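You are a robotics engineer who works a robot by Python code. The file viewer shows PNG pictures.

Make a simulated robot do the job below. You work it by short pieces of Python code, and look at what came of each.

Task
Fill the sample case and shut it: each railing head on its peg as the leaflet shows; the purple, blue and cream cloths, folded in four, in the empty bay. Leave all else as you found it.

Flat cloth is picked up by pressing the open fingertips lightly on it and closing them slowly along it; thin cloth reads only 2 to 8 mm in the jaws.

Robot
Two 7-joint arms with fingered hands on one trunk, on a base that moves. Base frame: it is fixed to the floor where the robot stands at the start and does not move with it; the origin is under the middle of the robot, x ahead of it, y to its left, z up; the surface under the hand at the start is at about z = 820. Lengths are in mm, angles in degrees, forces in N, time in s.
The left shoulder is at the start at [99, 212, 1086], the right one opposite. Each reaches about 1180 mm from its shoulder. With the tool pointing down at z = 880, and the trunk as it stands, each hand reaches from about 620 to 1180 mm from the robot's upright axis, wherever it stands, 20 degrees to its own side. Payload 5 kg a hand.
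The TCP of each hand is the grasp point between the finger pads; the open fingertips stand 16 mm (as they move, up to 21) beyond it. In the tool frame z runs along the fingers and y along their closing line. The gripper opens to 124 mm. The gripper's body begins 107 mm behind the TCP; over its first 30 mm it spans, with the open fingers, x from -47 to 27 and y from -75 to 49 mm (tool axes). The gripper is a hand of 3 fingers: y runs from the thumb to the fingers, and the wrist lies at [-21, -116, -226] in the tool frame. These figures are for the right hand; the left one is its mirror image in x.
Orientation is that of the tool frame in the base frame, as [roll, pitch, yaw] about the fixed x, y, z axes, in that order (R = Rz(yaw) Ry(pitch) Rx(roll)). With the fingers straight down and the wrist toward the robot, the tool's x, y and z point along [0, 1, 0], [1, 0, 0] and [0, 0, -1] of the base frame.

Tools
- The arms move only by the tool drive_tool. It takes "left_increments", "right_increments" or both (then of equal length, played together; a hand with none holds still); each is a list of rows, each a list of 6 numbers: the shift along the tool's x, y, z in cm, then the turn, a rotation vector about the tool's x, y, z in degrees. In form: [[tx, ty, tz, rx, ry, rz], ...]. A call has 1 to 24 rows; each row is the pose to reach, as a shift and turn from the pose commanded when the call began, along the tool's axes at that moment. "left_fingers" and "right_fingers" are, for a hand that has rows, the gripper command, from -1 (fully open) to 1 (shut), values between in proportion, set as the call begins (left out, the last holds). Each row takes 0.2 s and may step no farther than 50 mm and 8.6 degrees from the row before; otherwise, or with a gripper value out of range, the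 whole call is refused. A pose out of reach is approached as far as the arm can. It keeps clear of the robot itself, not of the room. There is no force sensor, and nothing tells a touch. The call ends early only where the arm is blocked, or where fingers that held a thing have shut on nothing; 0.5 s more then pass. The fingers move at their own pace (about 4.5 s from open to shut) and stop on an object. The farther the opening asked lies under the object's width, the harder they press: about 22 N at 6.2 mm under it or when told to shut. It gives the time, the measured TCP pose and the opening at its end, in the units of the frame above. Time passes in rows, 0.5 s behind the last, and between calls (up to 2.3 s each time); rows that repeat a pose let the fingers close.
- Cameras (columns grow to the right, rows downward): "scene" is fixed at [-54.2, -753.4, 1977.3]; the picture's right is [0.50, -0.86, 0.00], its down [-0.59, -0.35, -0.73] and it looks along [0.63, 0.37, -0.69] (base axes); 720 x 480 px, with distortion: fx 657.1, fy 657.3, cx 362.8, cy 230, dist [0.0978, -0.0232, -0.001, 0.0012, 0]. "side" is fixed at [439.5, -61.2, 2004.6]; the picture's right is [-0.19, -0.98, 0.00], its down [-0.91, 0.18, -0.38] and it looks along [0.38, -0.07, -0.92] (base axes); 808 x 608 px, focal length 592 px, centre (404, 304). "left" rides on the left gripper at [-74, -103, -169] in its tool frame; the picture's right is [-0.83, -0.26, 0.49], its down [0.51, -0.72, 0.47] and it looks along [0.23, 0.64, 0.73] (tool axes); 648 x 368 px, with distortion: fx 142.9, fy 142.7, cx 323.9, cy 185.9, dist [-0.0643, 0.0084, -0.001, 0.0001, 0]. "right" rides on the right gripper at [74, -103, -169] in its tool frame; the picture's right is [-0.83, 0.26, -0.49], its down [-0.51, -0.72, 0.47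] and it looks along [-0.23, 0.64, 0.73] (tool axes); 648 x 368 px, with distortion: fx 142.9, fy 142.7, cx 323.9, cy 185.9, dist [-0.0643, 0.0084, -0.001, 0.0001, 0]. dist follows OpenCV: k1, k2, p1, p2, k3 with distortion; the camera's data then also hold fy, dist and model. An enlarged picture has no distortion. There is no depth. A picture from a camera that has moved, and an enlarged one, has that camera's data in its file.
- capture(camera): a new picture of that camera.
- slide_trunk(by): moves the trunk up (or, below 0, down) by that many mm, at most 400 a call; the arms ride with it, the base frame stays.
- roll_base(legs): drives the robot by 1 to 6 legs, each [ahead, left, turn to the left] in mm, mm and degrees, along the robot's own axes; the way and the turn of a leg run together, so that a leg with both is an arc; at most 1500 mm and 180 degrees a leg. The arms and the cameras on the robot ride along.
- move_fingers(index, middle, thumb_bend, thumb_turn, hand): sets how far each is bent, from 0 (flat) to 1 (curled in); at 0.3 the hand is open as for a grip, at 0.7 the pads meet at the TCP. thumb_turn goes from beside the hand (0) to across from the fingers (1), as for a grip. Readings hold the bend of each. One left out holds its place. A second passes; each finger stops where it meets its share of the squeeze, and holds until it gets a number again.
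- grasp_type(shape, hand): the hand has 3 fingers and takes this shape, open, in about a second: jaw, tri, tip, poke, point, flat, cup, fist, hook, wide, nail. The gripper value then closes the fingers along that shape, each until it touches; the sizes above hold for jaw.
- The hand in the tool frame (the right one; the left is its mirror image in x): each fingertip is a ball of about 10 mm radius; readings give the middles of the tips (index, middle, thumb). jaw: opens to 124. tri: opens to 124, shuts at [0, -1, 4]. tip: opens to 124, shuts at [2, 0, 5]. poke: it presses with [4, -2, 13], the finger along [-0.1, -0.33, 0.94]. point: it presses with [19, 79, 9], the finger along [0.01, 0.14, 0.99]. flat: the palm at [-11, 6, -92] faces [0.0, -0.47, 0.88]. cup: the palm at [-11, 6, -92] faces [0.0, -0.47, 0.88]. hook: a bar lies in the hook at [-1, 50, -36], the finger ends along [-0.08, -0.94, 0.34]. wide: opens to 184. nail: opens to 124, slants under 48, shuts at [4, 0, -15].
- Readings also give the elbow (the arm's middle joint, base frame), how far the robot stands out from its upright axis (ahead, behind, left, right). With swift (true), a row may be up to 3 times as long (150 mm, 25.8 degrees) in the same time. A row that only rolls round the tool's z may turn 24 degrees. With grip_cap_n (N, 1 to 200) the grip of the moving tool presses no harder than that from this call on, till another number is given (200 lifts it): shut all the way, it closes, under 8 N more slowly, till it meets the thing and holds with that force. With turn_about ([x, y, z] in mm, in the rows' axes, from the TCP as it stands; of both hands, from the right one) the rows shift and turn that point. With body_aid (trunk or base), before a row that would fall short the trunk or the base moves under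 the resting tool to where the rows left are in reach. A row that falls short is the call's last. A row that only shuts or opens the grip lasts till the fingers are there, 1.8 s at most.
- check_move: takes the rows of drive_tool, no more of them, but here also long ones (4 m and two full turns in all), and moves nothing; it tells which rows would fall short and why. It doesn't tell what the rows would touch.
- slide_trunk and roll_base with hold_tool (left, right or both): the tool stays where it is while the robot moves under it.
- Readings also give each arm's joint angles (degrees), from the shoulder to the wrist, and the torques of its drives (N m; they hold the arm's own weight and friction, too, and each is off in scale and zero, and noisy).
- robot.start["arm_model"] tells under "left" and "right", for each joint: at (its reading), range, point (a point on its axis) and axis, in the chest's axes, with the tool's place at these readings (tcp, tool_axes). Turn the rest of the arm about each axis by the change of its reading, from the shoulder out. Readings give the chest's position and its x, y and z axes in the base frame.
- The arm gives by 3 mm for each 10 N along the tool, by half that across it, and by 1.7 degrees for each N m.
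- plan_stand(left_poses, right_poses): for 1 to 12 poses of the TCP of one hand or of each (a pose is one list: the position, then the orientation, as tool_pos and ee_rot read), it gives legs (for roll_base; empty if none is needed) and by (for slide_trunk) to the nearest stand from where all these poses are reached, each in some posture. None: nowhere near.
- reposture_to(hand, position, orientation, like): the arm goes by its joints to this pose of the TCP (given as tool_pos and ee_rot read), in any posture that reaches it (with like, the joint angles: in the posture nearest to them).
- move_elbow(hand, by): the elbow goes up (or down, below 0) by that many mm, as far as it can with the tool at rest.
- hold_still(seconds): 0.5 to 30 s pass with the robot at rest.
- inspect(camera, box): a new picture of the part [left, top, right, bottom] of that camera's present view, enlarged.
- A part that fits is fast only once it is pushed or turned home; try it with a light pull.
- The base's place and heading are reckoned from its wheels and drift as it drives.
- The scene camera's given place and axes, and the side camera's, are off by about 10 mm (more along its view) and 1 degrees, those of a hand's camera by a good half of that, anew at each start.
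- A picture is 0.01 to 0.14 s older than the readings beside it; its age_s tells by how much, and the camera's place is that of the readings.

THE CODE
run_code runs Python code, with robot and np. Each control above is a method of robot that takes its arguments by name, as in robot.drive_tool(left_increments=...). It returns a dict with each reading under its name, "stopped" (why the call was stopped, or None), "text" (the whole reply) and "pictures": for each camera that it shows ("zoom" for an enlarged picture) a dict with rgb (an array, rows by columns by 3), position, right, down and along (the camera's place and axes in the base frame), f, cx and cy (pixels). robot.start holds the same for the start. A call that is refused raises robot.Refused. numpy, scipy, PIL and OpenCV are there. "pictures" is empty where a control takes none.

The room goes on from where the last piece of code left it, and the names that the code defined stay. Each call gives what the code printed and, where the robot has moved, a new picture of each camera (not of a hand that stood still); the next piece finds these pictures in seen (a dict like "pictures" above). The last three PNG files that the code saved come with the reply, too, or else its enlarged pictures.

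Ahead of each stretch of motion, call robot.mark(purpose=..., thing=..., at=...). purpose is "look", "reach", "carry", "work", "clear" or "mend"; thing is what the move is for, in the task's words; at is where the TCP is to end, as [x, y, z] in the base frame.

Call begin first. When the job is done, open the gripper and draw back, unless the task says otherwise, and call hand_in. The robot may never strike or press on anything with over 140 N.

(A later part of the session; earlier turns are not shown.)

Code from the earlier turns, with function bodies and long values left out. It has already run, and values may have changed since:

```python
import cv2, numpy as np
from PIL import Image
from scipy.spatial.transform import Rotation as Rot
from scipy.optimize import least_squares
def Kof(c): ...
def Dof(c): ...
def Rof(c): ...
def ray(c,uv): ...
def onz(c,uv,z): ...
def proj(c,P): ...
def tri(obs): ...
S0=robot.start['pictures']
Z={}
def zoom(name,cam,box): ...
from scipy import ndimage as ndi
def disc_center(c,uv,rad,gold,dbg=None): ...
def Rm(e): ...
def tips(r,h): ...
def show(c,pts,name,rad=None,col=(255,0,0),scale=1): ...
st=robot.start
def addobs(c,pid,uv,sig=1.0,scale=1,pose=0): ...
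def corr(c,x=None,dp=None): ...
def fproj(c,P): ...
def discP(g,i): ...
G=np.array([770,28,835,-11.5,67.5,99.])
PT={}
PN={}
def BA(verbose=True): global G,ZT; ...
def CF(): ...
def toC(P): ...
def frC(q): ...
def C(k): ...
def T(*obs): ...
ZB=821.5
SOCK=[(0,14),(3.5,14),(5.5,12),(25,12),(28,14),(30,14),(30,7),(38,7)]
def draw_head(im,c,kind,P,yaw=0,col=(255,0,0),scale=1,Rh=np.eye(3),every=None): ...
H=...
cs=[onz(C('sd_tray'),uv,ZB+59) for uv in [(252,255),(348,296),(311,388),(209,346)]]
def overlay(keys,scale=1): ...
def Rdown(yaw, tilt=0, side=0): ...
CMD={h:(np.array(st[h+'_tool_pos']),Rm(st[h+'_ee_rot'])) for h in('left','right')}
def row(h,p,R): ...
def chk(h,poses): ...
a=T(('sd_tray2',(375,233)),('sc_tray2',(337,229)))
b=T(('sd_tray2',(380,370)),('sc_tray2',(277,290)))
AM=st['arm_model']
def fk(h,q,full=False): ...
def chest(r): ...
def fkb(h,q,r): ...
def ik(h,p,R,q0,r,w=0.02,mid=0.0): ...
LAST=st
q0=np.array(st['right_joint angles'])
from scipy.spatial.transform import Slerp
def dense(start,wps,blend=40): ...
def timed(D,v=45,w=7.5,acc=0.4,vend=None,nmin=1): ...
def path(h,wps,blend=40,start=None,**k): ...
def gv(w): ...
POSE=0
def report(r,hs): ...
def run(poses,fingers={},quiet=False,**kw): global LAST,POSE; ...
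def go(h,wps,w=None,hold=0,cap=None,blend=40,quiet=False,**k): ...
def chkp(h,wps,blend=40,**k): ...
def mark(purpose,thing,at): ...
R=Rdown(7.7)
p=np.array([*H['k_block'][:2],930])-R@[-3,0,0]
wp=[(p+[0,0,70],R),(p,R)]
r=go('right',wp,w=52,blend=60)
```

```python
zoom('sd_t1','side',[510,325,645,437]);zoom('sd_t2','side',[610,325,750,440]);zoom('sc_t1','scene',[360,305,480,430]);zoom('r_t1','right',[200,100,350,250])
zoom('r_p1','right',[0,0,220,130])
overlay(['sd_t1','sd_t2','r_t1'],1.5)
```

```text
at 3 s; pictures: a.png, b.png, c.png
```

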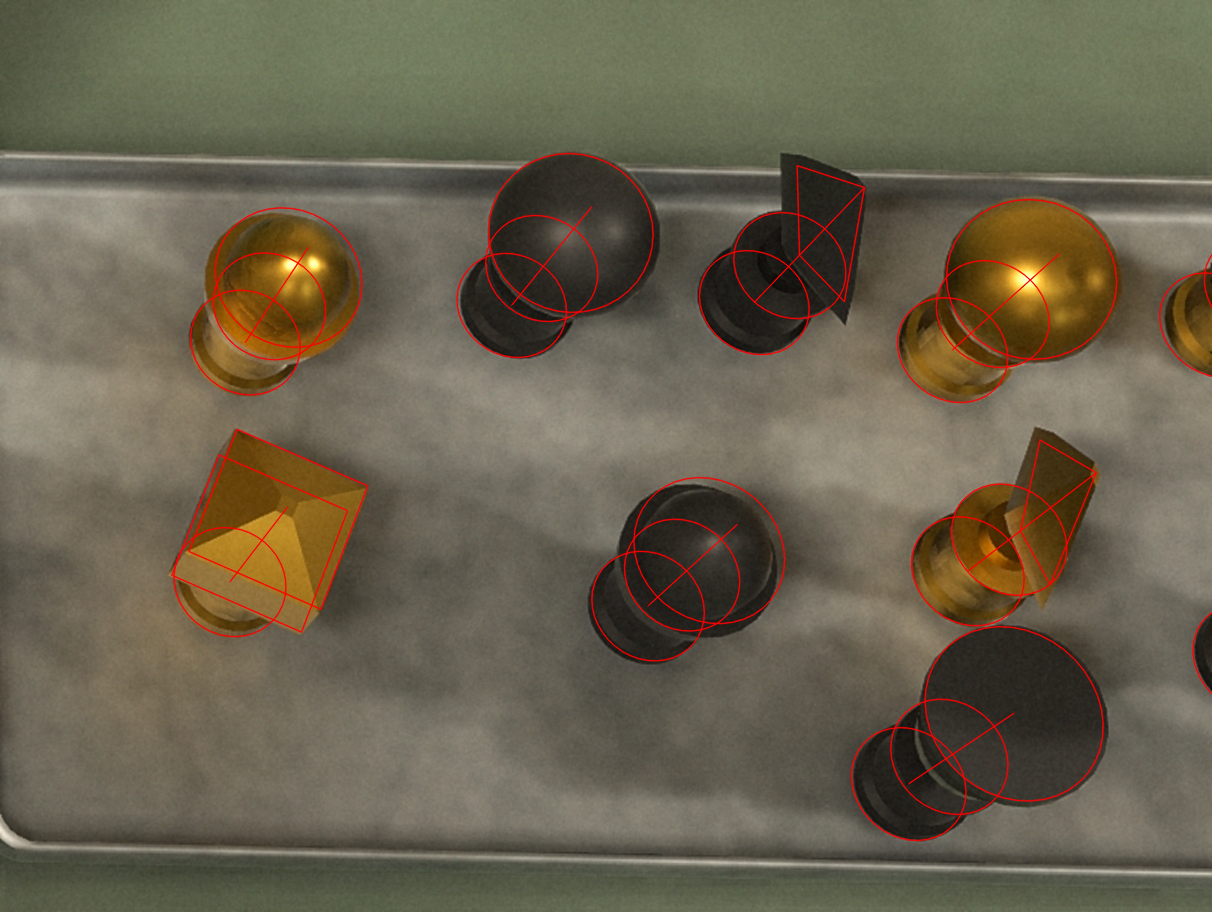

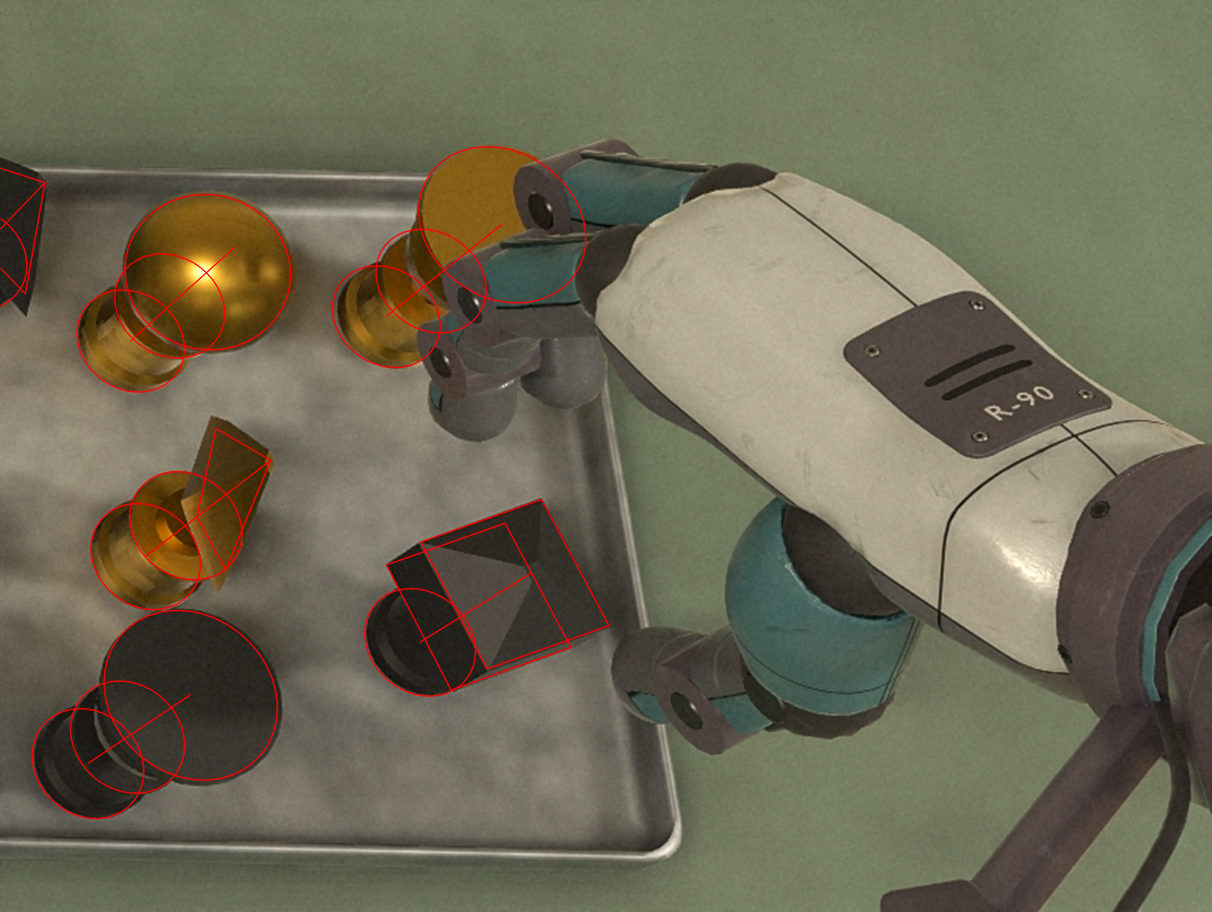

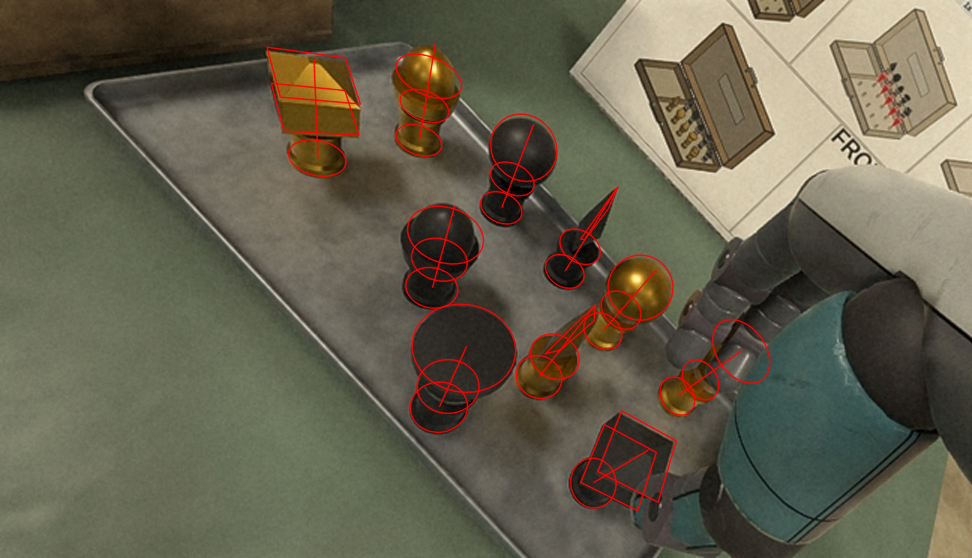

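```python
def toT(P,h='right',r=None):
    r=r or LAST; return Rm(r[h+'_ee_rot']).T@(np.array(P)-r[h+'_tool_pos'])
for nm,a,b in [('DIP',(441,362),(691,160)),('PIP',(468,303),(740,90)),('thumbIP',(686,708),(647,426)),('index tip',(474,400),(688,213)),('mid tip',(562,368),(743,245))]:
    P,_,e=T(('sd_t2',np.array(a)/1.5),('h',np.array(b)/2));print(nm,toT(P),e)
show(C('sd_t2'),tips(LAST,'right'),'a.png',10,scale=1.5)
Image.fromarray(cv2.resize(Z['r_p1']['rgb'],None,fx=1.5,fy=1.5,interpolation=cv2.INTER_CUBIC)).save('b.png')
show(C('r_p1'),[discP(G,i) for i in range(10)],'b.png',scale=1.5)
overlay_keys=None
c=C('sc_t1'); im=np.ascontiguousarray(cv2.resize(c['rgb'],None,fx=1.5,fy=1.5,interpolation=cv2.INTER_CUBIC))
for n,(x,y,yaw) in H.items(): draw_head(im,c,n[2:],[x,y,ZB],yaw,scale=1.5)
Image.fromarray(im).save('c.png')
```

```text
DIP [16.99 47.6  -6.58] [0.7, 0.7]
PIP [ 20.92  53.45 -38.92] [0.5, 0.5]
thumbIP [  9.06 -45.   -15.87] [0.6, 0.6]
index tip [ 6.41 38.81  8.1 ] [0.7, 0.7]
mid tip [-17.68  39.18   8.21] [0.6, 0.6]
at 3 s; pictures: a.png, b.png, c.png
```

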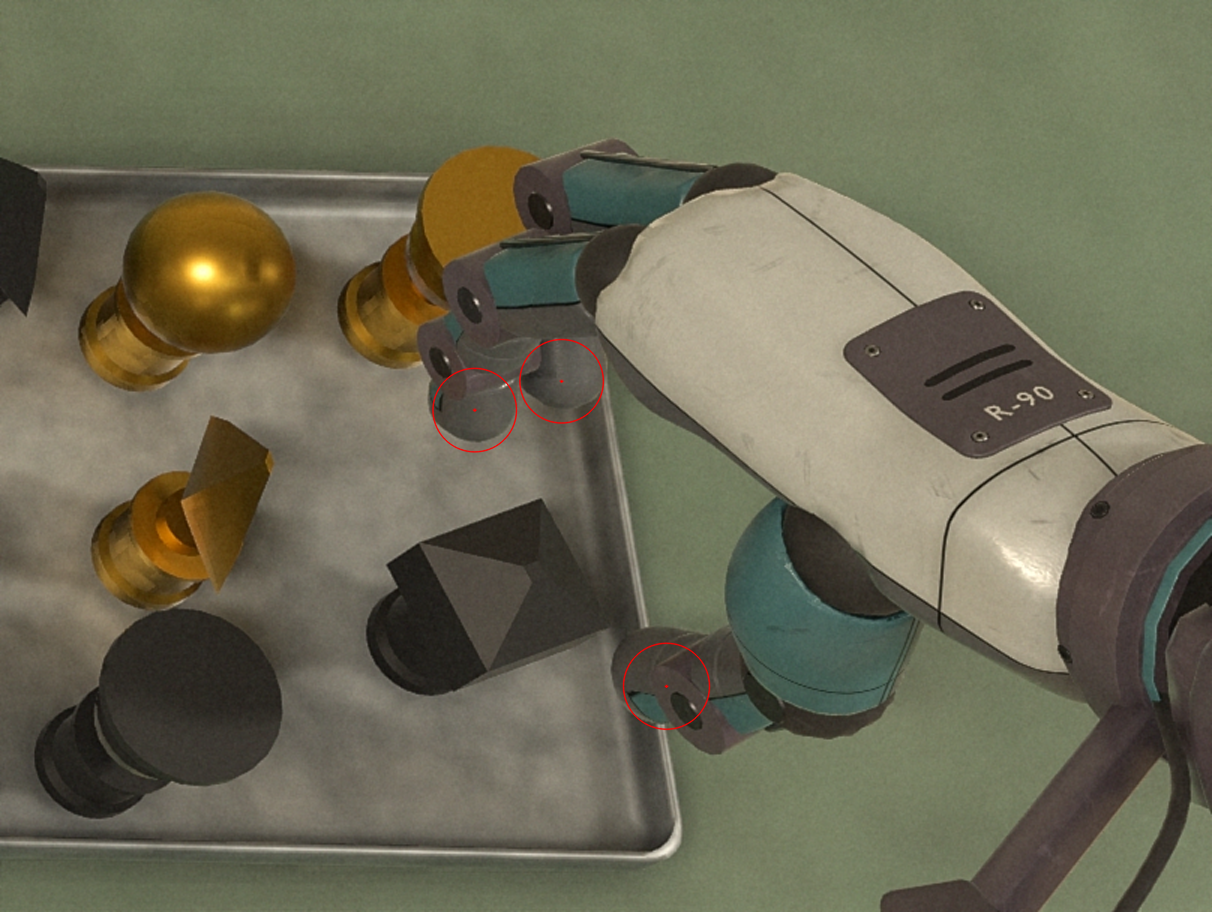

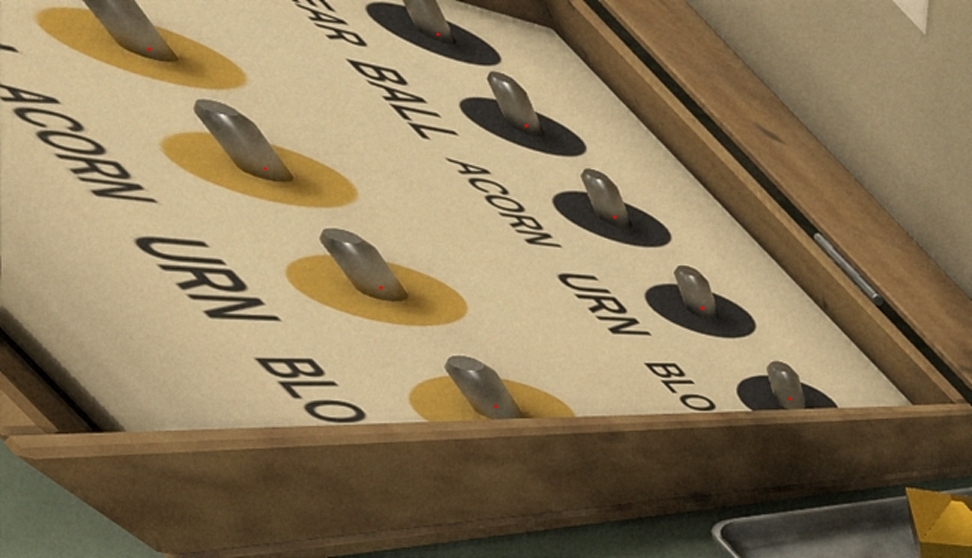

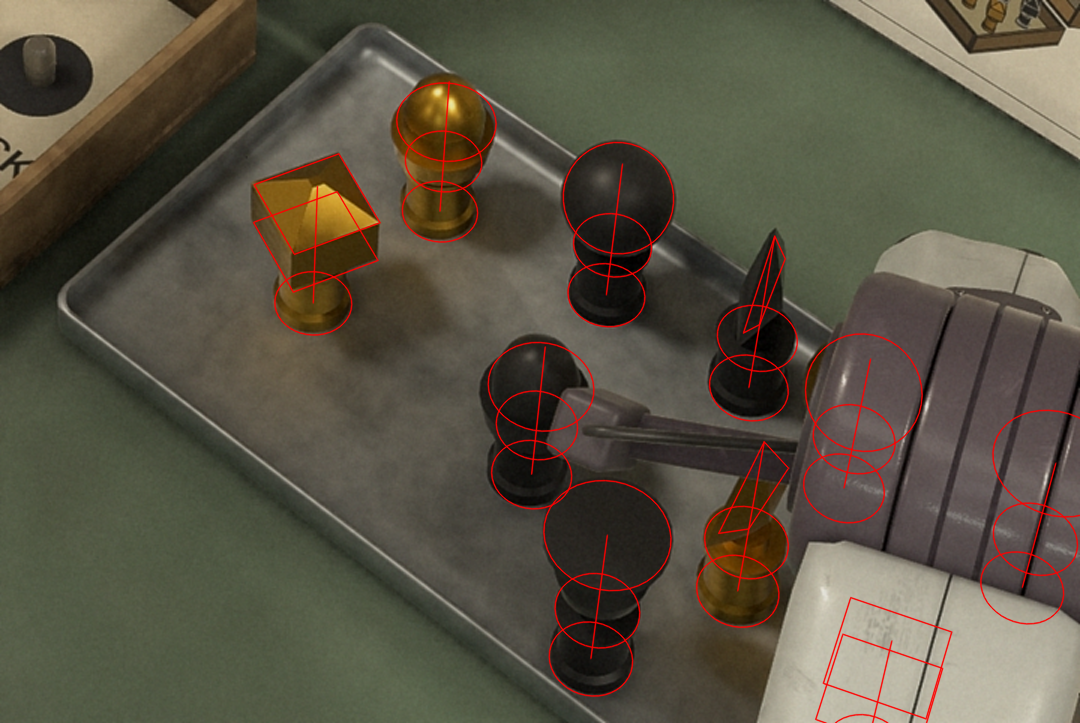

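```python
def circle_fit(c,uv,rad,sign=1,chan=None,tol=0.6,span=0.25):
    im=c['rgb'].astype(float); ims=[ndi.gaussian_filter(im[...,k],0.8) for k in range(3)]
    pts=[];u,v=uv
    for a in np.linspace(0,2*np.pi,120,endpoint=False):
        rs=np.arange((1-span)*rad,(1+span)*rad,0.2);xs=u+rs*np.cos(a);ys=v+rs*np.sin(a)
        g=sum(np.gradient(ndi.map_coordinates(m,[ys,xs],order=1,mode='nearest'))**2 for m in ims)
        i=np.argmax(ndi.gaussian_filter1d(g,2));pts.append((xs[i],ys[i]))
    return np.array(pts)+0.5
def sphere_center(c,uv,rad):
    pts=circle_fit(c,uv,rad);D=np.c_[(pts[:,0]-c['cx'])/c['f'],(pts[:,1]-c['cy'])/c['f'],np.ones(len(pts))];D/=np.linalg.norm(D,axis=1)[:,None]
    rng=np.random.default_rng(0);best=None
    for _ in range(300):
        s=D[rng.choice(len(D),3,replace=False)]
        try:n=np.linalg.solve(s,np.ones(3))
        except: continue
        ang=np.arccos(np.clip(D@n/np.linalg.norm(n),-1,1));m=abs(ang-np.arccos(min(1,1/np.linalg.norm(n))))*c['f']<0.5
        if best is None or m.sum()>best.sum():best=m
    n=np.linalg.lstsq(D[best],np.ones(best.sum()),rcond=None)[0]
    return np.array([c['f']*n[0]/n[2]+c['cx'],c['f']*n[1]/n[2]+c['cy']]),np.arccos(1/np.linalg.norm(n)),int(best.sum())
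for k,ps in [('sd_t1',0),('sc_t1',0),('sc_tray2',0),('r_t1',1),('r_tray',0)]:
    for n in ['k_ball','g_ball']:
        if (k,n) in [('sc_t1','g_ball'),('r_tray','g_ball')]: continue
        P=np.array([*H[n][:2],ZB+57.5]);c=C(k);uv=proj(c,P);rad=20*c['f']/((P-c['position'])@c['along'])
        cc,ang,m=sphere_center(Z[k],uv,rad);print(k,n,uv,cc,m,np.sin(ang)*np.linalg.norm(P-c['position']))
        addobs(Z[k],'S'+n,cc,0.5,pose=ps)
for i,uv,rad in [(1,(523,127),45),(2,(611,218),42),(3,(700,310),40),(7,(258,170),65),(8,(376,291),62)]:
    c=C('r_p1');a=np.linspace(0,2*np.pi,60,endpoint=False);P=discP(G,i)
    ring=proj(c,P+np.c_[21*np.cos(a),21*np.sin(a),0*a]);print(i,proj(c,P),(ring.max(0)+ring.min(0))/2,np.array(uv)/1.5)
    addobs(Z['r_p1'],('disc',i),np.array(uv)/1.5+proj(c,P)-(ring.max(0)+ring.min(0))/2,1.0,pose=1)
T1=tips(LAST,'right')
for j,uv in enumerate([(472,399),(562,367),(653,672)]): addobs(Z['sd_t2'],('tip','right',T1[j]),uv,2,1.5,pose=1)
for j,uv in enumerate([(688,213),(743,245)]): addobs(Z['h'],('tip','right',T1[j]),uv,1.5,2,pose=1)
for nm,a,b,c_ in [('B1',(421,542),(376,323),(599,298)),('B2',(541,499),(442,345),(672,337))]:
    addobs(Z['sd_t2'],nm,a,1,1.5);addobs(Z['sc_tray2'],nm,b,1);addobs(Z['h'],nm,c_,1,2,pose=1)
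BA()
print({k:PT[k] for k in ['Sk_ball','Sg_ball','B1','B2']})
```

```text
sd_t1 k_ball [380.3  155.24] [382.19 157.1 ] 80 20.32691794238645
sd_t1 g_ball [687.38 186.19] [688.07 186.75] 68 20.33590193887811
sc_t1 k_ball [412.23 132.  ] [412.02 132.67] 91 20.340579662584652
sc_tray2 k_ball [220.09  55.76] [219.82  56.53] 88 20.344707962487774
sc_tray2 g_ball [383.95 185.7 ] [383.4  185.69] 90 20.28012675701749
r_t1 k_ball [349.6   98.97] [348.79 102.34] 114 20.070463704009676
r_t1 g_ball [427.11 191.86] [425.1  194.43] 104 19.997617085665755
r_tray k_ball [350.15  98.18] [349.86  99.07] 78 19.794938707345175
1 [351.02  83.87] [349.02  83.46] [348.67  84.67]
2 [409.75 144.68] [407.88 144.42] [407.33 145.33]
3 [468.3 205.3] [466.61 205.19] [466.67 206.67]
7 [176.89 112.45] [172.72 111.86] [172.   113.33]
8 [253.95 191.8 ] [250.16 191.54] [250.67 194.  ]
side [ 0.05 -0.09 -3.93 -0.91  0.02  0.11] [2.95 3.68 2.78 0.19 0.13 0.13]
scene [ 0.71  0.89 -0.25 -0.18 -0.47 -0.31] [3.63 3.05 3.83 0.11 0.14 0.12]
left [-3.95  3.29  1.67  0.5  -0.17  0.05] [0.88 1.22 1.84 0.23 0.19 0.2 ]
right [-2.97 -0.56 -3.84  0.15 -0.24  0.28] [0.82 0.99 1.58 0.19 0.18 0.17]
G [779.74  27.03 834.13 -11.68  68.36 100.5 ] [1.71 1.48 1.99 0.14 0.2  0.32] ZT 818.5441697564526 2.5719657061309573
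('left', 0) [-0.99 -0.98 -0.58  0.03  0.12  0.06]
('right', 0) [ 0.02  0.93 -0.16 -0.01 -0.   -0.05]
('right', 1) [ 1.03  0.13  0.93 -0.12  0.07 -0.03]
cost 20.147778330167146 101
res side 1 ('tip', 'right') [6.61 0.96]
{'Sk_ball': array([ 747.53, -468.23,  878.88]), 'Sg_ball': array([ 714.83, -575.19,  878.82]), 'B1': array([ 638.7 , -602.56,  879.73]), 'B2': array([ 643.09, -635.11,  880.4 ])}
at 3 s; pictures: none, as the robot has not moved
```

```python
ZB=821.2
H['k_ball'][:2]=PT['Sk_ball'][:2];H['g_ball'][:2]=PT['Sg_ball'][:2]
H['k_urn'][:2]=T(('sc_tray2',(212,279)),('sd_tray2',(358,452)))[0][:2]
H['k_block'][:2]=np.mean([T(('sc_tray2',a),('sd_tray2',b))[0] for a,b in [((376,323),(540,333)),((442,345),(632,298)),((426,404),(686,398)),((357,380),(589,433))]],0)[:2]
H['g_spear'][:2]=T(('sc_tray2',(319,217)),('sd_tray2',(420,268)))[0][:2]
H['k_spear'][:2]=T(('sc_t1',(517,154)),('sd_t1',(577,125)))[0][:2]
H['g_block'][:2]=T(('sc_t1',(213,123)),('sd_t1',(192.5,338)))[0][:2]
H['g_urn'][:2]=T(('sc_tray2',(513,233)),('sd_t2',(335,150)))[0][:2]
H['g_acorn'][:2]=T(('sc_t1',(293,140)),('sd_t1',(163.5,228)))[0][:2]
H['k_acorn'][:2]=T(('sc_t1',(354,316)),('sd_t1',(431,404)))[0][:2]
for n in H: print(n,np.array(H[n]))
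R=Rdown(7.7);off=np.array([1.0,0.1,0.9])
pg=np.array([*H['k_block'][:2],ZB+48])-R@[-3,0,4.5]-off
print(pg)
mark('reach','black block railing head',pg)
r=go('right',[(pg+[0,0,30],R),(pg,R)],v=25)
zoom('h','right',[255,165,375,265]);zoom('s','side',[610,325,750,440])
```

```text
k_block [ 623.94 -621.12    7.7 ]
k_urn [ 610.42 -526.63    0.  ]
k_ball [ 747.53 -468.23    0.  ]
g_ball [ 714.83 -575.19    0.  ]
g_spear [ 659.55 -559.66   74.  ]
g_urn [ 708.73 -644.      0.  ]
g_acorn [ 751.86 -397.64    0.  ]
k_acorn [ 666.18 -477.56    0.  ]
g_block [ 692.36 -377.05  -36.  ]
k_spear [ 737.05 -529.15   90.  ]
[ 622.54 -618.24  872.8 ]
t 4.2 stopped None
  right [ 622.6 -618.2  873.1] err [0.06 0.04 0.3 ] [0.09 0.11 0.2 ] w 51.2 q [25.6, 69.3, 30.8, 107.0, 75.8, -76.7, -1.5] tips [[7.9, 36.4, 5.7], [-14.9, 35.9, 4.9], [-0.1, -37.6, 2.9]]
at 4 s; pictures: scene, right, side, 045_zoom.png, 046_zoom.png
```

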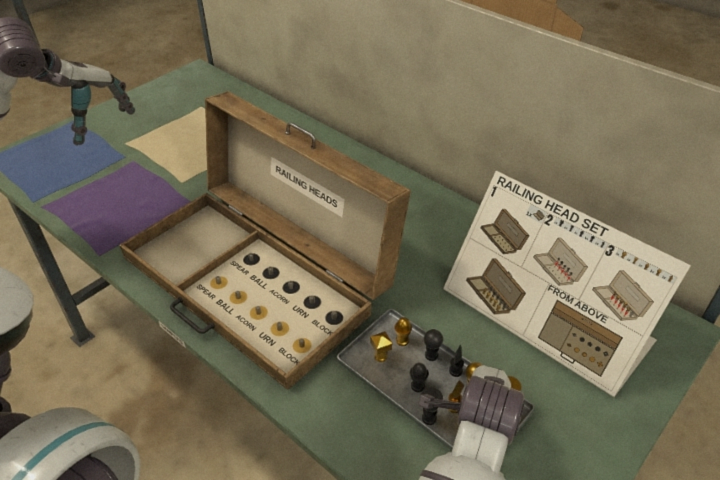

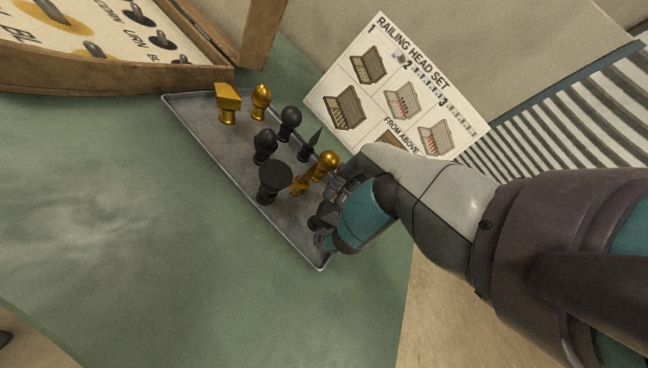

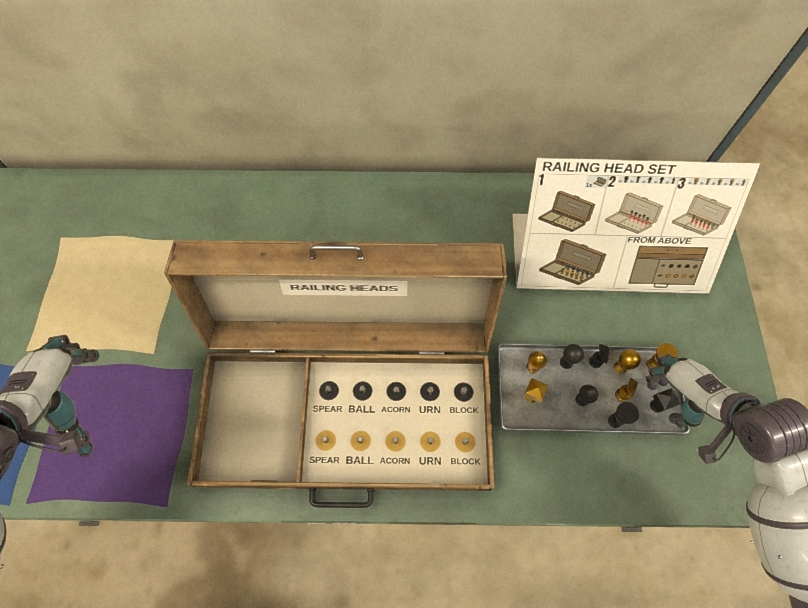

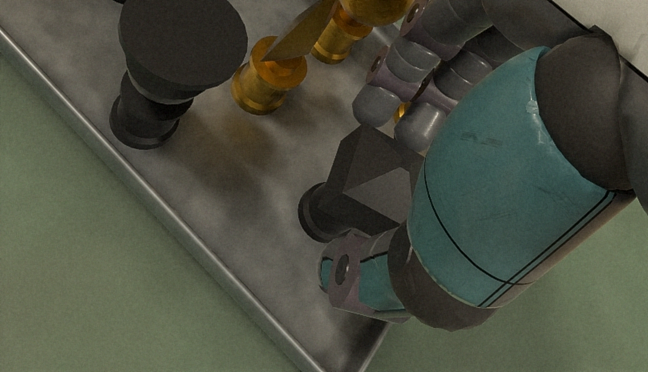

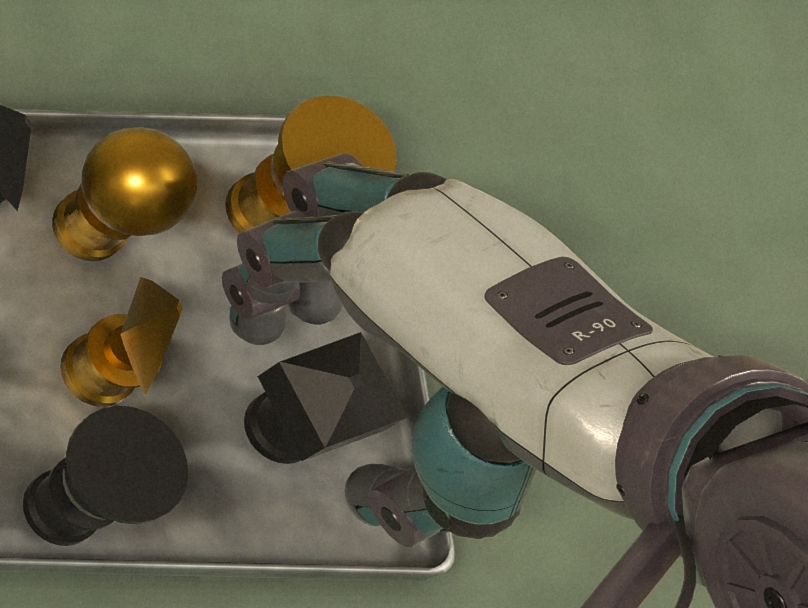

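```python
for uv in [(258,318),(316,298),(374,491)]: print(toT(onz(C('s'),uv,868.5)))
print('blk',toT([*H['k_block'][:2],869]))
def grip(h,w,n=1,cap=None,quiet=False):
    return run({h:[CMD[h]]*n},{h:gv(w)},quiet,**({} if cap is None else dict(grip_cap_n=cap)))
r=grip('right',0,1)
print(r['text'])
zoom('h','right',[275,175,375,265]);zoom('s','side',[610,325,750,440])
```

```text
[ 7.72 36.76  4.55]
[-16.61  36.57   4.51]
[ -0.96 -35.17   4.66]
blk [-3.08  0.94  4.09]
t 5.9 stopped None
  right [ 622.5 -618.5  873.1] err [-0.04 -0.26  0.3 ] [0.07 0.21 0.2 ] w 29.0 q [25.6, 69.3, 30.8, 106.9, 75.9, -76.7, -1.5] tips [[8.8, 22.7, 4.7], [-15.5, 24.5, 4.1], [-0.8, -25.9, 3.2]]
t: 5.9
left_tool_pos: [751.3, 371.4, 1126.4]
left_ee_rot: [179.9, 0.0, 90.2]
left_grip_width: 123.8
left_shape: jaw
left_bend: [0.3, 0.3, 0.3, 0.97]
left_fingertips: [[-9.1, 70.9, 3.8], [16.2, 72.2, 5.2], [-0.7, -71.8, 2.0]]
left_joint angles: [120.2, 60.2, -47.4, 103.8, 71.3, -98.0, 34.8]
left_joint torques: [24.73, 2.86, 16.23, -1.84, -0.37, 1.24, -0.06]
left_elbow: [361.1, 613.9, 1083.1]
right_tool_pos: [622.5, -618.5, 873.1]
right_ee_rot: [-179.8, -0.1, 97.9]
right_grip_width: 29.0
right_shape: jaw
right_bend: [0.62, 0.61, 0.6, 1.0]
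right_fingertips: [[8.8, 22.7, 4.7], [-15.5, 24.5, 4.1], [-0.8, -25.9, 3.2]]
right_joint angles: [25.6, 69.3, 30.8, 106.9, 75.9, -76.7, -1.5]
right_joint torques: [17.76, 29.12, 14.44, 6.68, 0.19, 1.29, 0.33]
right_elbow: [100.9, -666.0, 931.1]
right joints allow a turn about the tool's z of: [90.0, -110.0]
trunk travel left (down, up): [-274.0, 289.0]
robot x, y, heading: [1.0, -2.3, 0.0]
stands out: [850.0, 300.0, 710.0, 760.0]
chest position: [83.0, -0.2, 1097.5]
chest axes: [[0.8072, 0.0, -0.5903], [0.0, 1.0, 0.0], [0.5903, 0.0, 0.8072]]
at 6 s; pictures: scene, right, side, 049_zoom.png, 050_zoom.png
```

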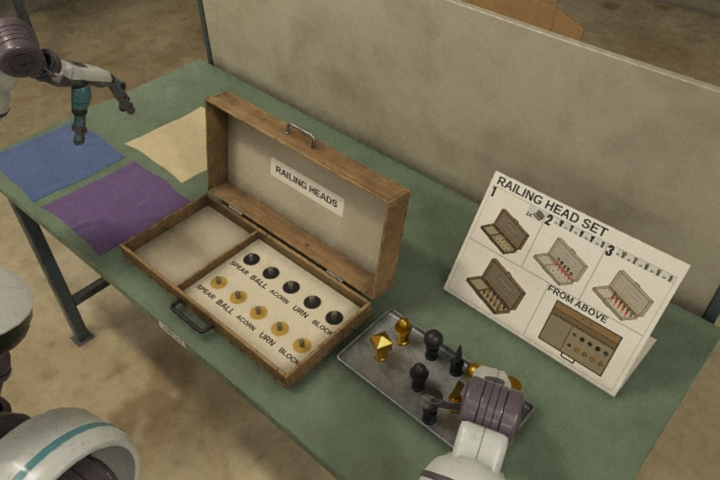

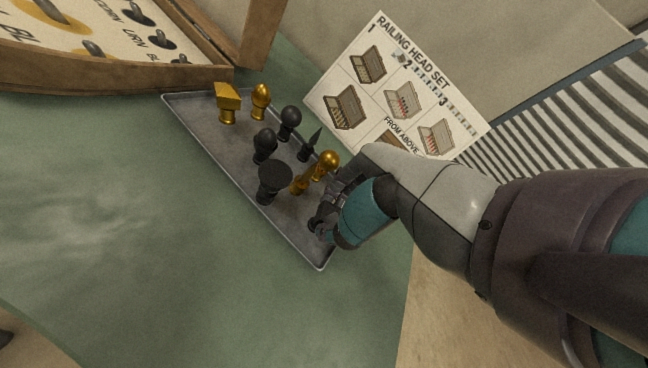

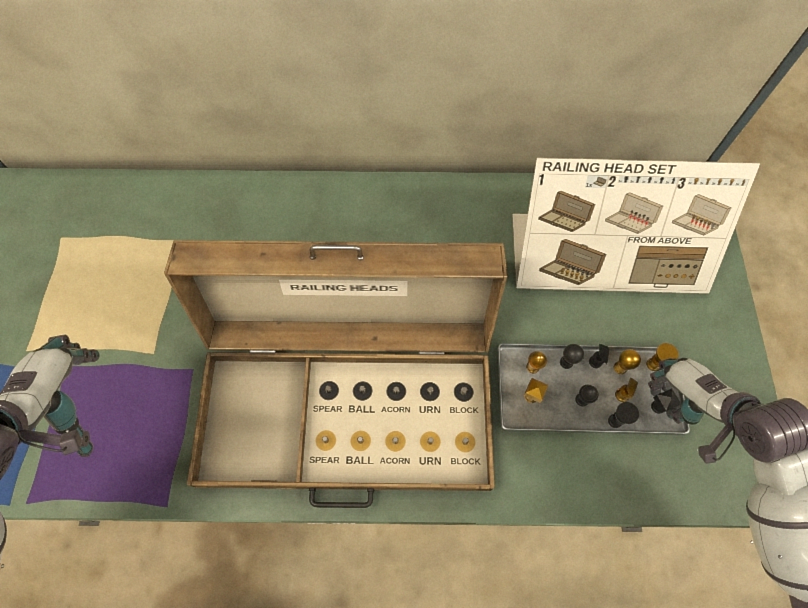

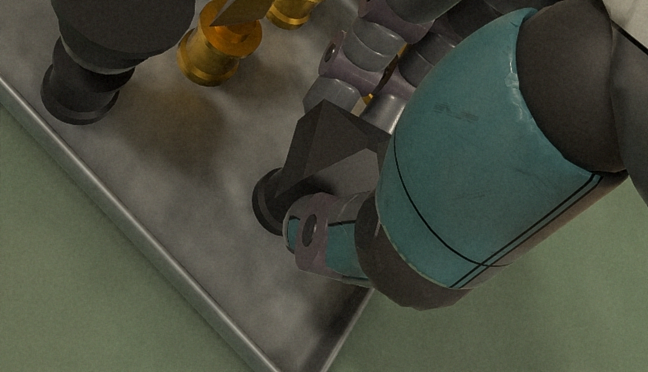

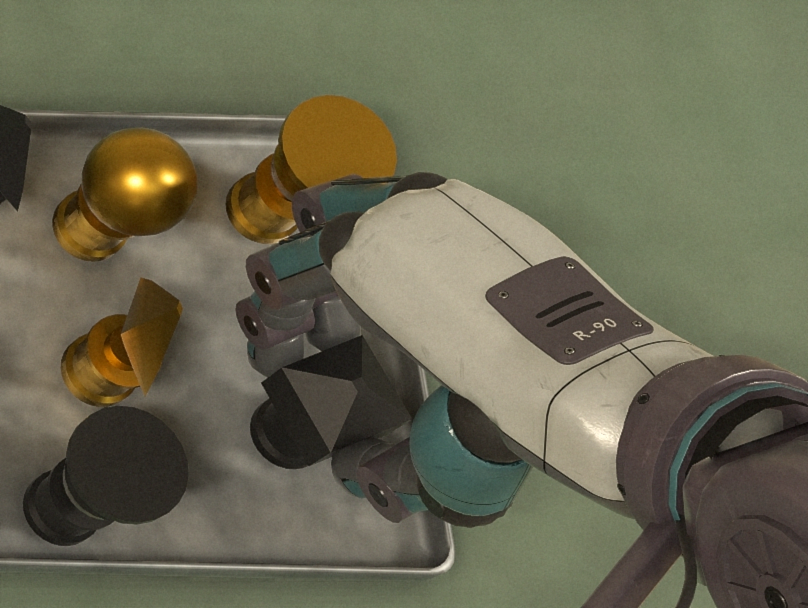

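```python
b=np.array([-4.0,-1.0,52.0])
R1=Rdown(G[3]+45);ph=discP(G,4)+[0,0,17+9]-R1@b
p0,R0=CMD['right']
wp=[(p0+[0,0,125],R0,45),(np.array([ph[0],ph[1],985]),R1,50),(ph,R1)]
chkp('right',wp)
mark('carry','black block railing head',discP(G,4)-R1@b)
r=go('right',wp)
def zat(name,cam,P,half):
    c=dict(seen_cam(cam));c['cam']=cam;uv=proj(corr(c),P);Wd,Ht={'side':(808,608),'scene':(720,480)}.get(cam,(648,368));hw=half*Wd/Ht
    u=np.clip(uv[0],hw,Wd-hw);v=np.clip(uv[1],half,Ht-half)
    return zoom(name,cam,[int(u-hw),int(v-half),int(u+hw),int(v+half)])
def seen_cam(cam):
    if cam in('side','scene'): return {k:v for k,v in S0[cam].items() if k!='rgb'}
    c={k:v for k,v in S0[cam].items() if k!='rgb'}
    R0=Rm(st[cam+'_ee_rot']);R=Rm(LAST[cam+'_ee_rot']);Q=R@R0.T
    c['position']=np.array(LAST[cam+'_tool_pos'])+Q@(c['position']-st[cam+'_tool_pos'])
    for k in('right','down','along'):c[k]=Q@c[k]
    return c
P=discP(G,4)+[0,0,35]
zat('s','side',P,50);zat('c','scene',P,40);zat('h','right',P,40);
```

```text
15 rows: every row is in reach
t 9.4 stopped None
  right [ 723.1 -236.5  911.8] err [ 0.07  0.36 -0.33] [0.11 0.19 0.18] w 28.2 q [-3.5, 128.0, 31.7, 115.5, 99.4, -30.1, 18.7] tips [[8.8, 22.7, 4.7], [-15.5, 24.5, 4.1], [-0.8, -25.9, 3.2]]
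at 9 s; pictures: scene, right, side, 054_zoom.png, 055_zoom.png, 056_zoom.png
```

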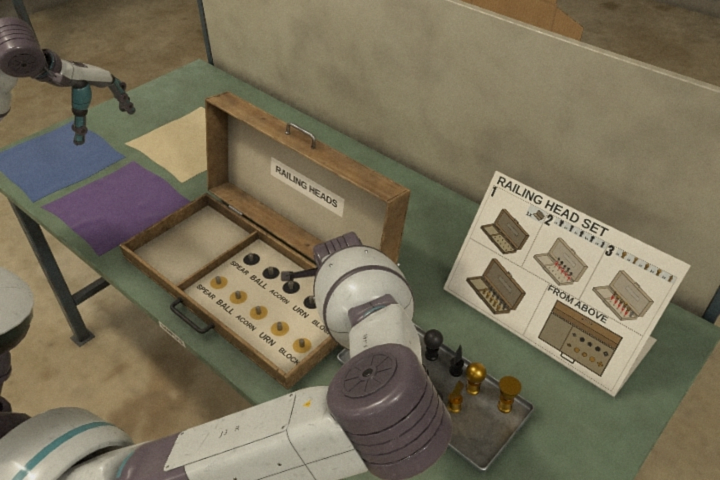

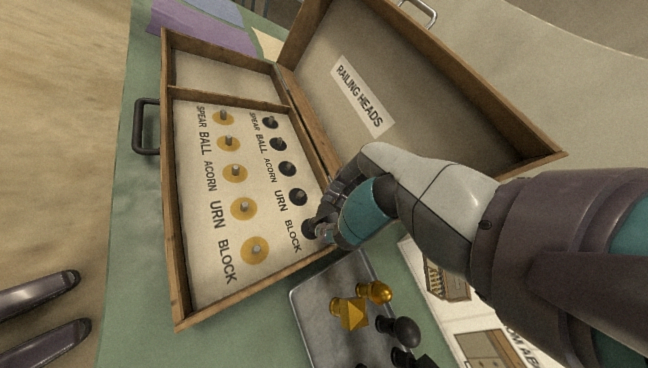

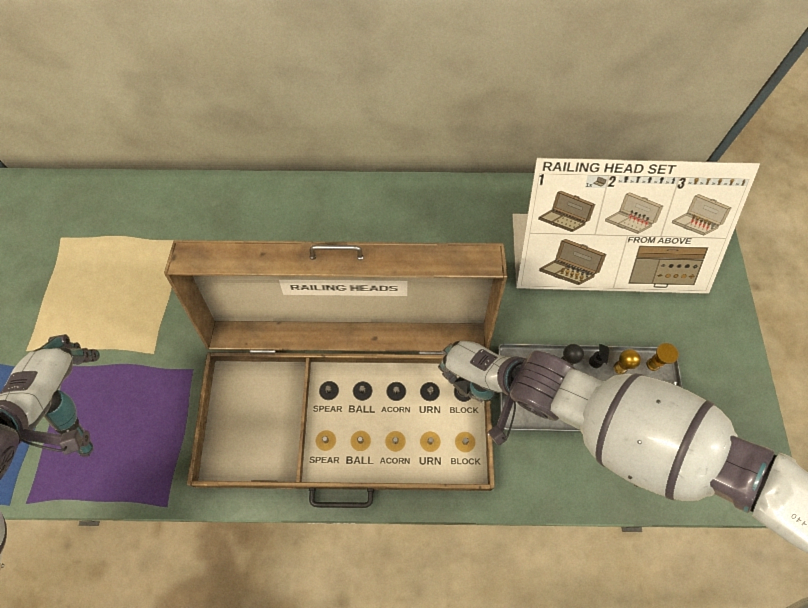

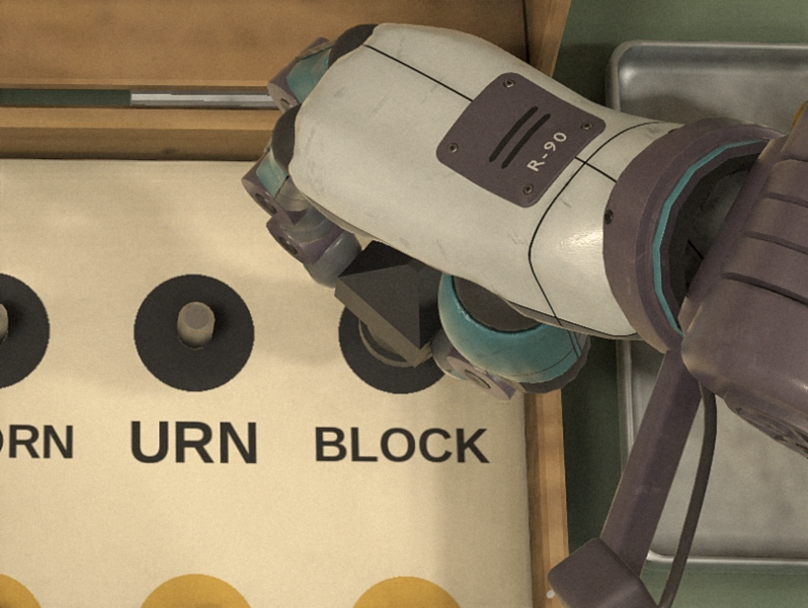

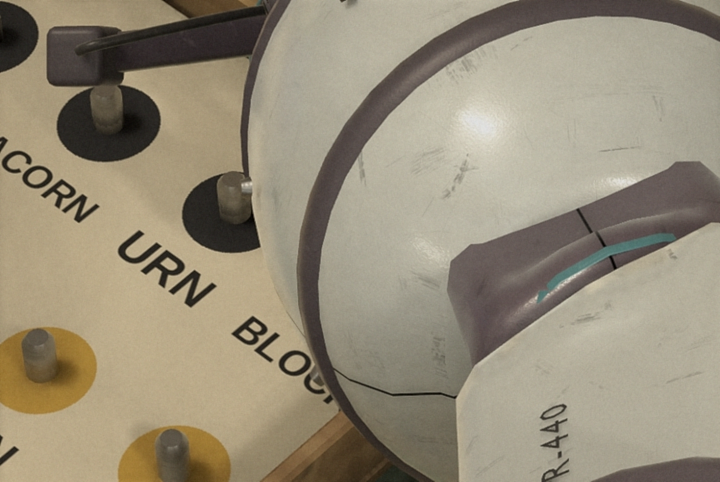

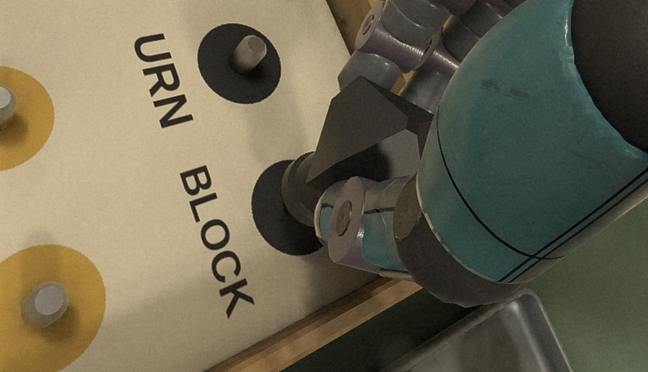

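```python
def disc_obs(k,idx=range(10),rad=20.6,minin=45):
    """fit disc centres in zoom k; returns {i:uv of true centre}"""
    c=C(k);out={};a=np.linspace(0,2*np.pi,72,endpoint=False);im=ndi.gaussian_filter(c['rgb'].astype(float),(0.8,0.8,0));Hh,Ww=im.shape[:2]
    for i in idx:
        P=discP(G,i);rr=rad*(1.0 if i<5 else 1.0);ch=im[...,2] if i>=5 else im.mean(2)
        e=np.c_[np.cos(a),np.sin(a),0*a];r0=proj(c,P+rr*e)
        if r0.min()<6 or r0[:,0].max()>Ww-6 or r0[:,1].max()>Hh-6: continue
        ds=np.arange(-6,6.01,0.1);pts=[]
        for j in range(len(a)):
            uv=proj(c,P+np.outer(rr+ds,e[j]))-0.5;p=ndi.map_coordinates(ch,[uv[:,1],uv[:,0]],order=1,mode='nearest')
            g=ndi.gaussian_filter1d(np.gradient(p),2);m=np.argmax(g);pts.append(e[j,:2]*(rr+ds[m]))
        pts=np.array(pts);rng=np.random.default_rng(0);best=None
        A=np.c_[2*pts,np.ones(len(pts))];B=(pts**2).sum(1)
        for _ in range(150):
            s=rng.choice(len(pts),3,replace=False)
            try:x=np.linalg.solve(A[s],B[s])
            except: continue
            r_=np.sqrt(max(x[2]+x[0]**2+x[1]**2,0))
            if abs(r_-rad)>1.5: continue
            m=abs(np.linalg.norm(pts-x[:2],axis=1)-r_)<0.3
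            if best is None or m.sum()>best.sum():best=m
        if best is None or best.sum()<minin: continue
        x=np.linalg.lstsq(A[best],B[best],rcond=None)[0];out[i]=(proj(c,P+[x[0],x[1],0]),x[:2],np.sqrt(x[2]+x[0]**2+x[1]**2),int(best.sum()))
    return out
zoom('hd','right',[200,100,345,275]);zoom('hd2','right',[215,180,345,275])
D=disc_obs('hd')
for i,v in D.items(): print(i,v); addobs(Z['hd'],('disc',i),v[0],0.4,pose=POSE)
for i,v in disc_obs('sd_pegs').items(): print('side',i,v[1:])
BA()
P=discP(G,4)+[0,0,35]
zat('s','side',P,30);zat('h','right',P,28)
def Cp(k,pose=None):
    c=Z[k];return corr(c,None,PN.get((c['cam'],POSE if pose is None else pose)))
def ov(keys,items,scale=1.5,crop=None):
    ims=[]
    for k in keys:
        c=Cp(k);im=cv2.resize(c['rgb'],None,fx=scale,fy=scale,interpolation=cv2.INTER_CUBIC)
        im=np.ascontiguousarray((255*(im/255.)**0.6).astype(np.uint8))
        for it in items: draw_head(im,c,*it[:3],scale=scale,Rh=it[3] if len(it)>3 else np.eye(3))
        ims.append(im)
    for im,nm in zip(ims,['a.png','b.png','c.png']): Image.fromarray(im).save(nm)
ov(['s','h'],[('block',discP(G,4)+[0,0,26],G[3]+45)])
```

```text
0 (array([326.6 ,  54.66]), array([ 3.65, -1.54]), np.float64(19.954305833933745), 49)
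1 (array([343.26,  98.22]), array([ 3.33, -1.53]), np.float64(19.949124515206346), 57)
2 (array([362.28, 147.42]), array([ 3.22, -1.63]), np.float64(19.98537688280547), 58)
3 (array([383.75, 203.16]), array([ 3.07, -1.51]), np.float64(19.961902715118686), 66)
5 (array([226.66,  42.14]), array([ 3.47, -1.66]), np.float64(20.007612821439615), 59)
6 (array([239.87,  94.82]), array([ 3.28, -1.57]), np.float64(20.016042840527962), 59)
7 (array([255.34, 155.86]), array([ 3.21, -1.46]), np.float64(20.019011549282386), 71)
8 (array([273.37, 227.52]), array([ 3.06, -1.36]), np.float64(20.016567144850097), 71)
9 (array([294.79, 312.73]), array([ 2.91, -1.2 ]), np.float64(20.016052366357613), 72)
side 0 (array([ 0.16, -0.04]), np.float64(20.019844105856304), 72)
side 1 (array([ 0.13, -0.03]), np.float64(20.01004966409121), 72)
side 2 (array([ 0.12, -0.02]), np.float64(20.0072104452154), 72)
side 3 (array([ 0.11, -0.01]), np.float64(20.00858861230634), 72)
side 4 (array([ 0.1, -0. ]), np.float64(20.01686795408232), 72)
side 5 (array([ 0.16, -0.04]), np.float64(20.051831691392067), 72)
side 6 (array([ 0.15, -0.02]), np.float64(20.05313785906233), 72)
side 7 (array([ 0.15, -0.04]), np.float64(20.04344269530067), 72)
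side 8 (array([ 0.14, -0.03]), np.float64(20.044762133301585), 72)
side 9 (array([ 0.13, -0.02]), np.float64(20.044734818614476), 72)
side [ 0.   -0.07 -3.85 -0.95  0.02  0.1 ] [2.88 3.65 2.8  0.19 0.13 0.13]
scene [ 0.77  0.8  -0.21 -0.19 -0.49 -0.31] [3.62 3.02 3.81 0.11 0.14 0.12]
left [-3.97  3.28  1.82  0.5  -0.17  0.05] [0.88 1.21 1.81 0.23 0.19 0.2 ]
right [-2.99 -0.66 -4.04  0.16 -0.22  0.29] [0.74 0.92 1.49 0.17 0.16 0.16]
G [780.48  26.78 834.09 -11.69  68.37 100.52] [1.57 1.33 1.83 0.14 0.2  0.31] ZT 818.5292357485505 2.4752547010831267
('left', 0) [-0.44 -1.22 -0.5   0.03  0.11  0.06]
('right', 0) [ 0.55  0.68 -0.27 -0.03 -0.04 -0.08]
('right', 1) [ 1.6  -0.18  0.84 -0.13  0.04 -0.07]
('right', 4) [-1.68  0.77  0.12  0.03  0.09  0.1 ]
cost 21.1313044379217 110
res side 1 ('tip', 'right') [6.6 0.9]
at 9 s; pictures: a.png, b.png
```

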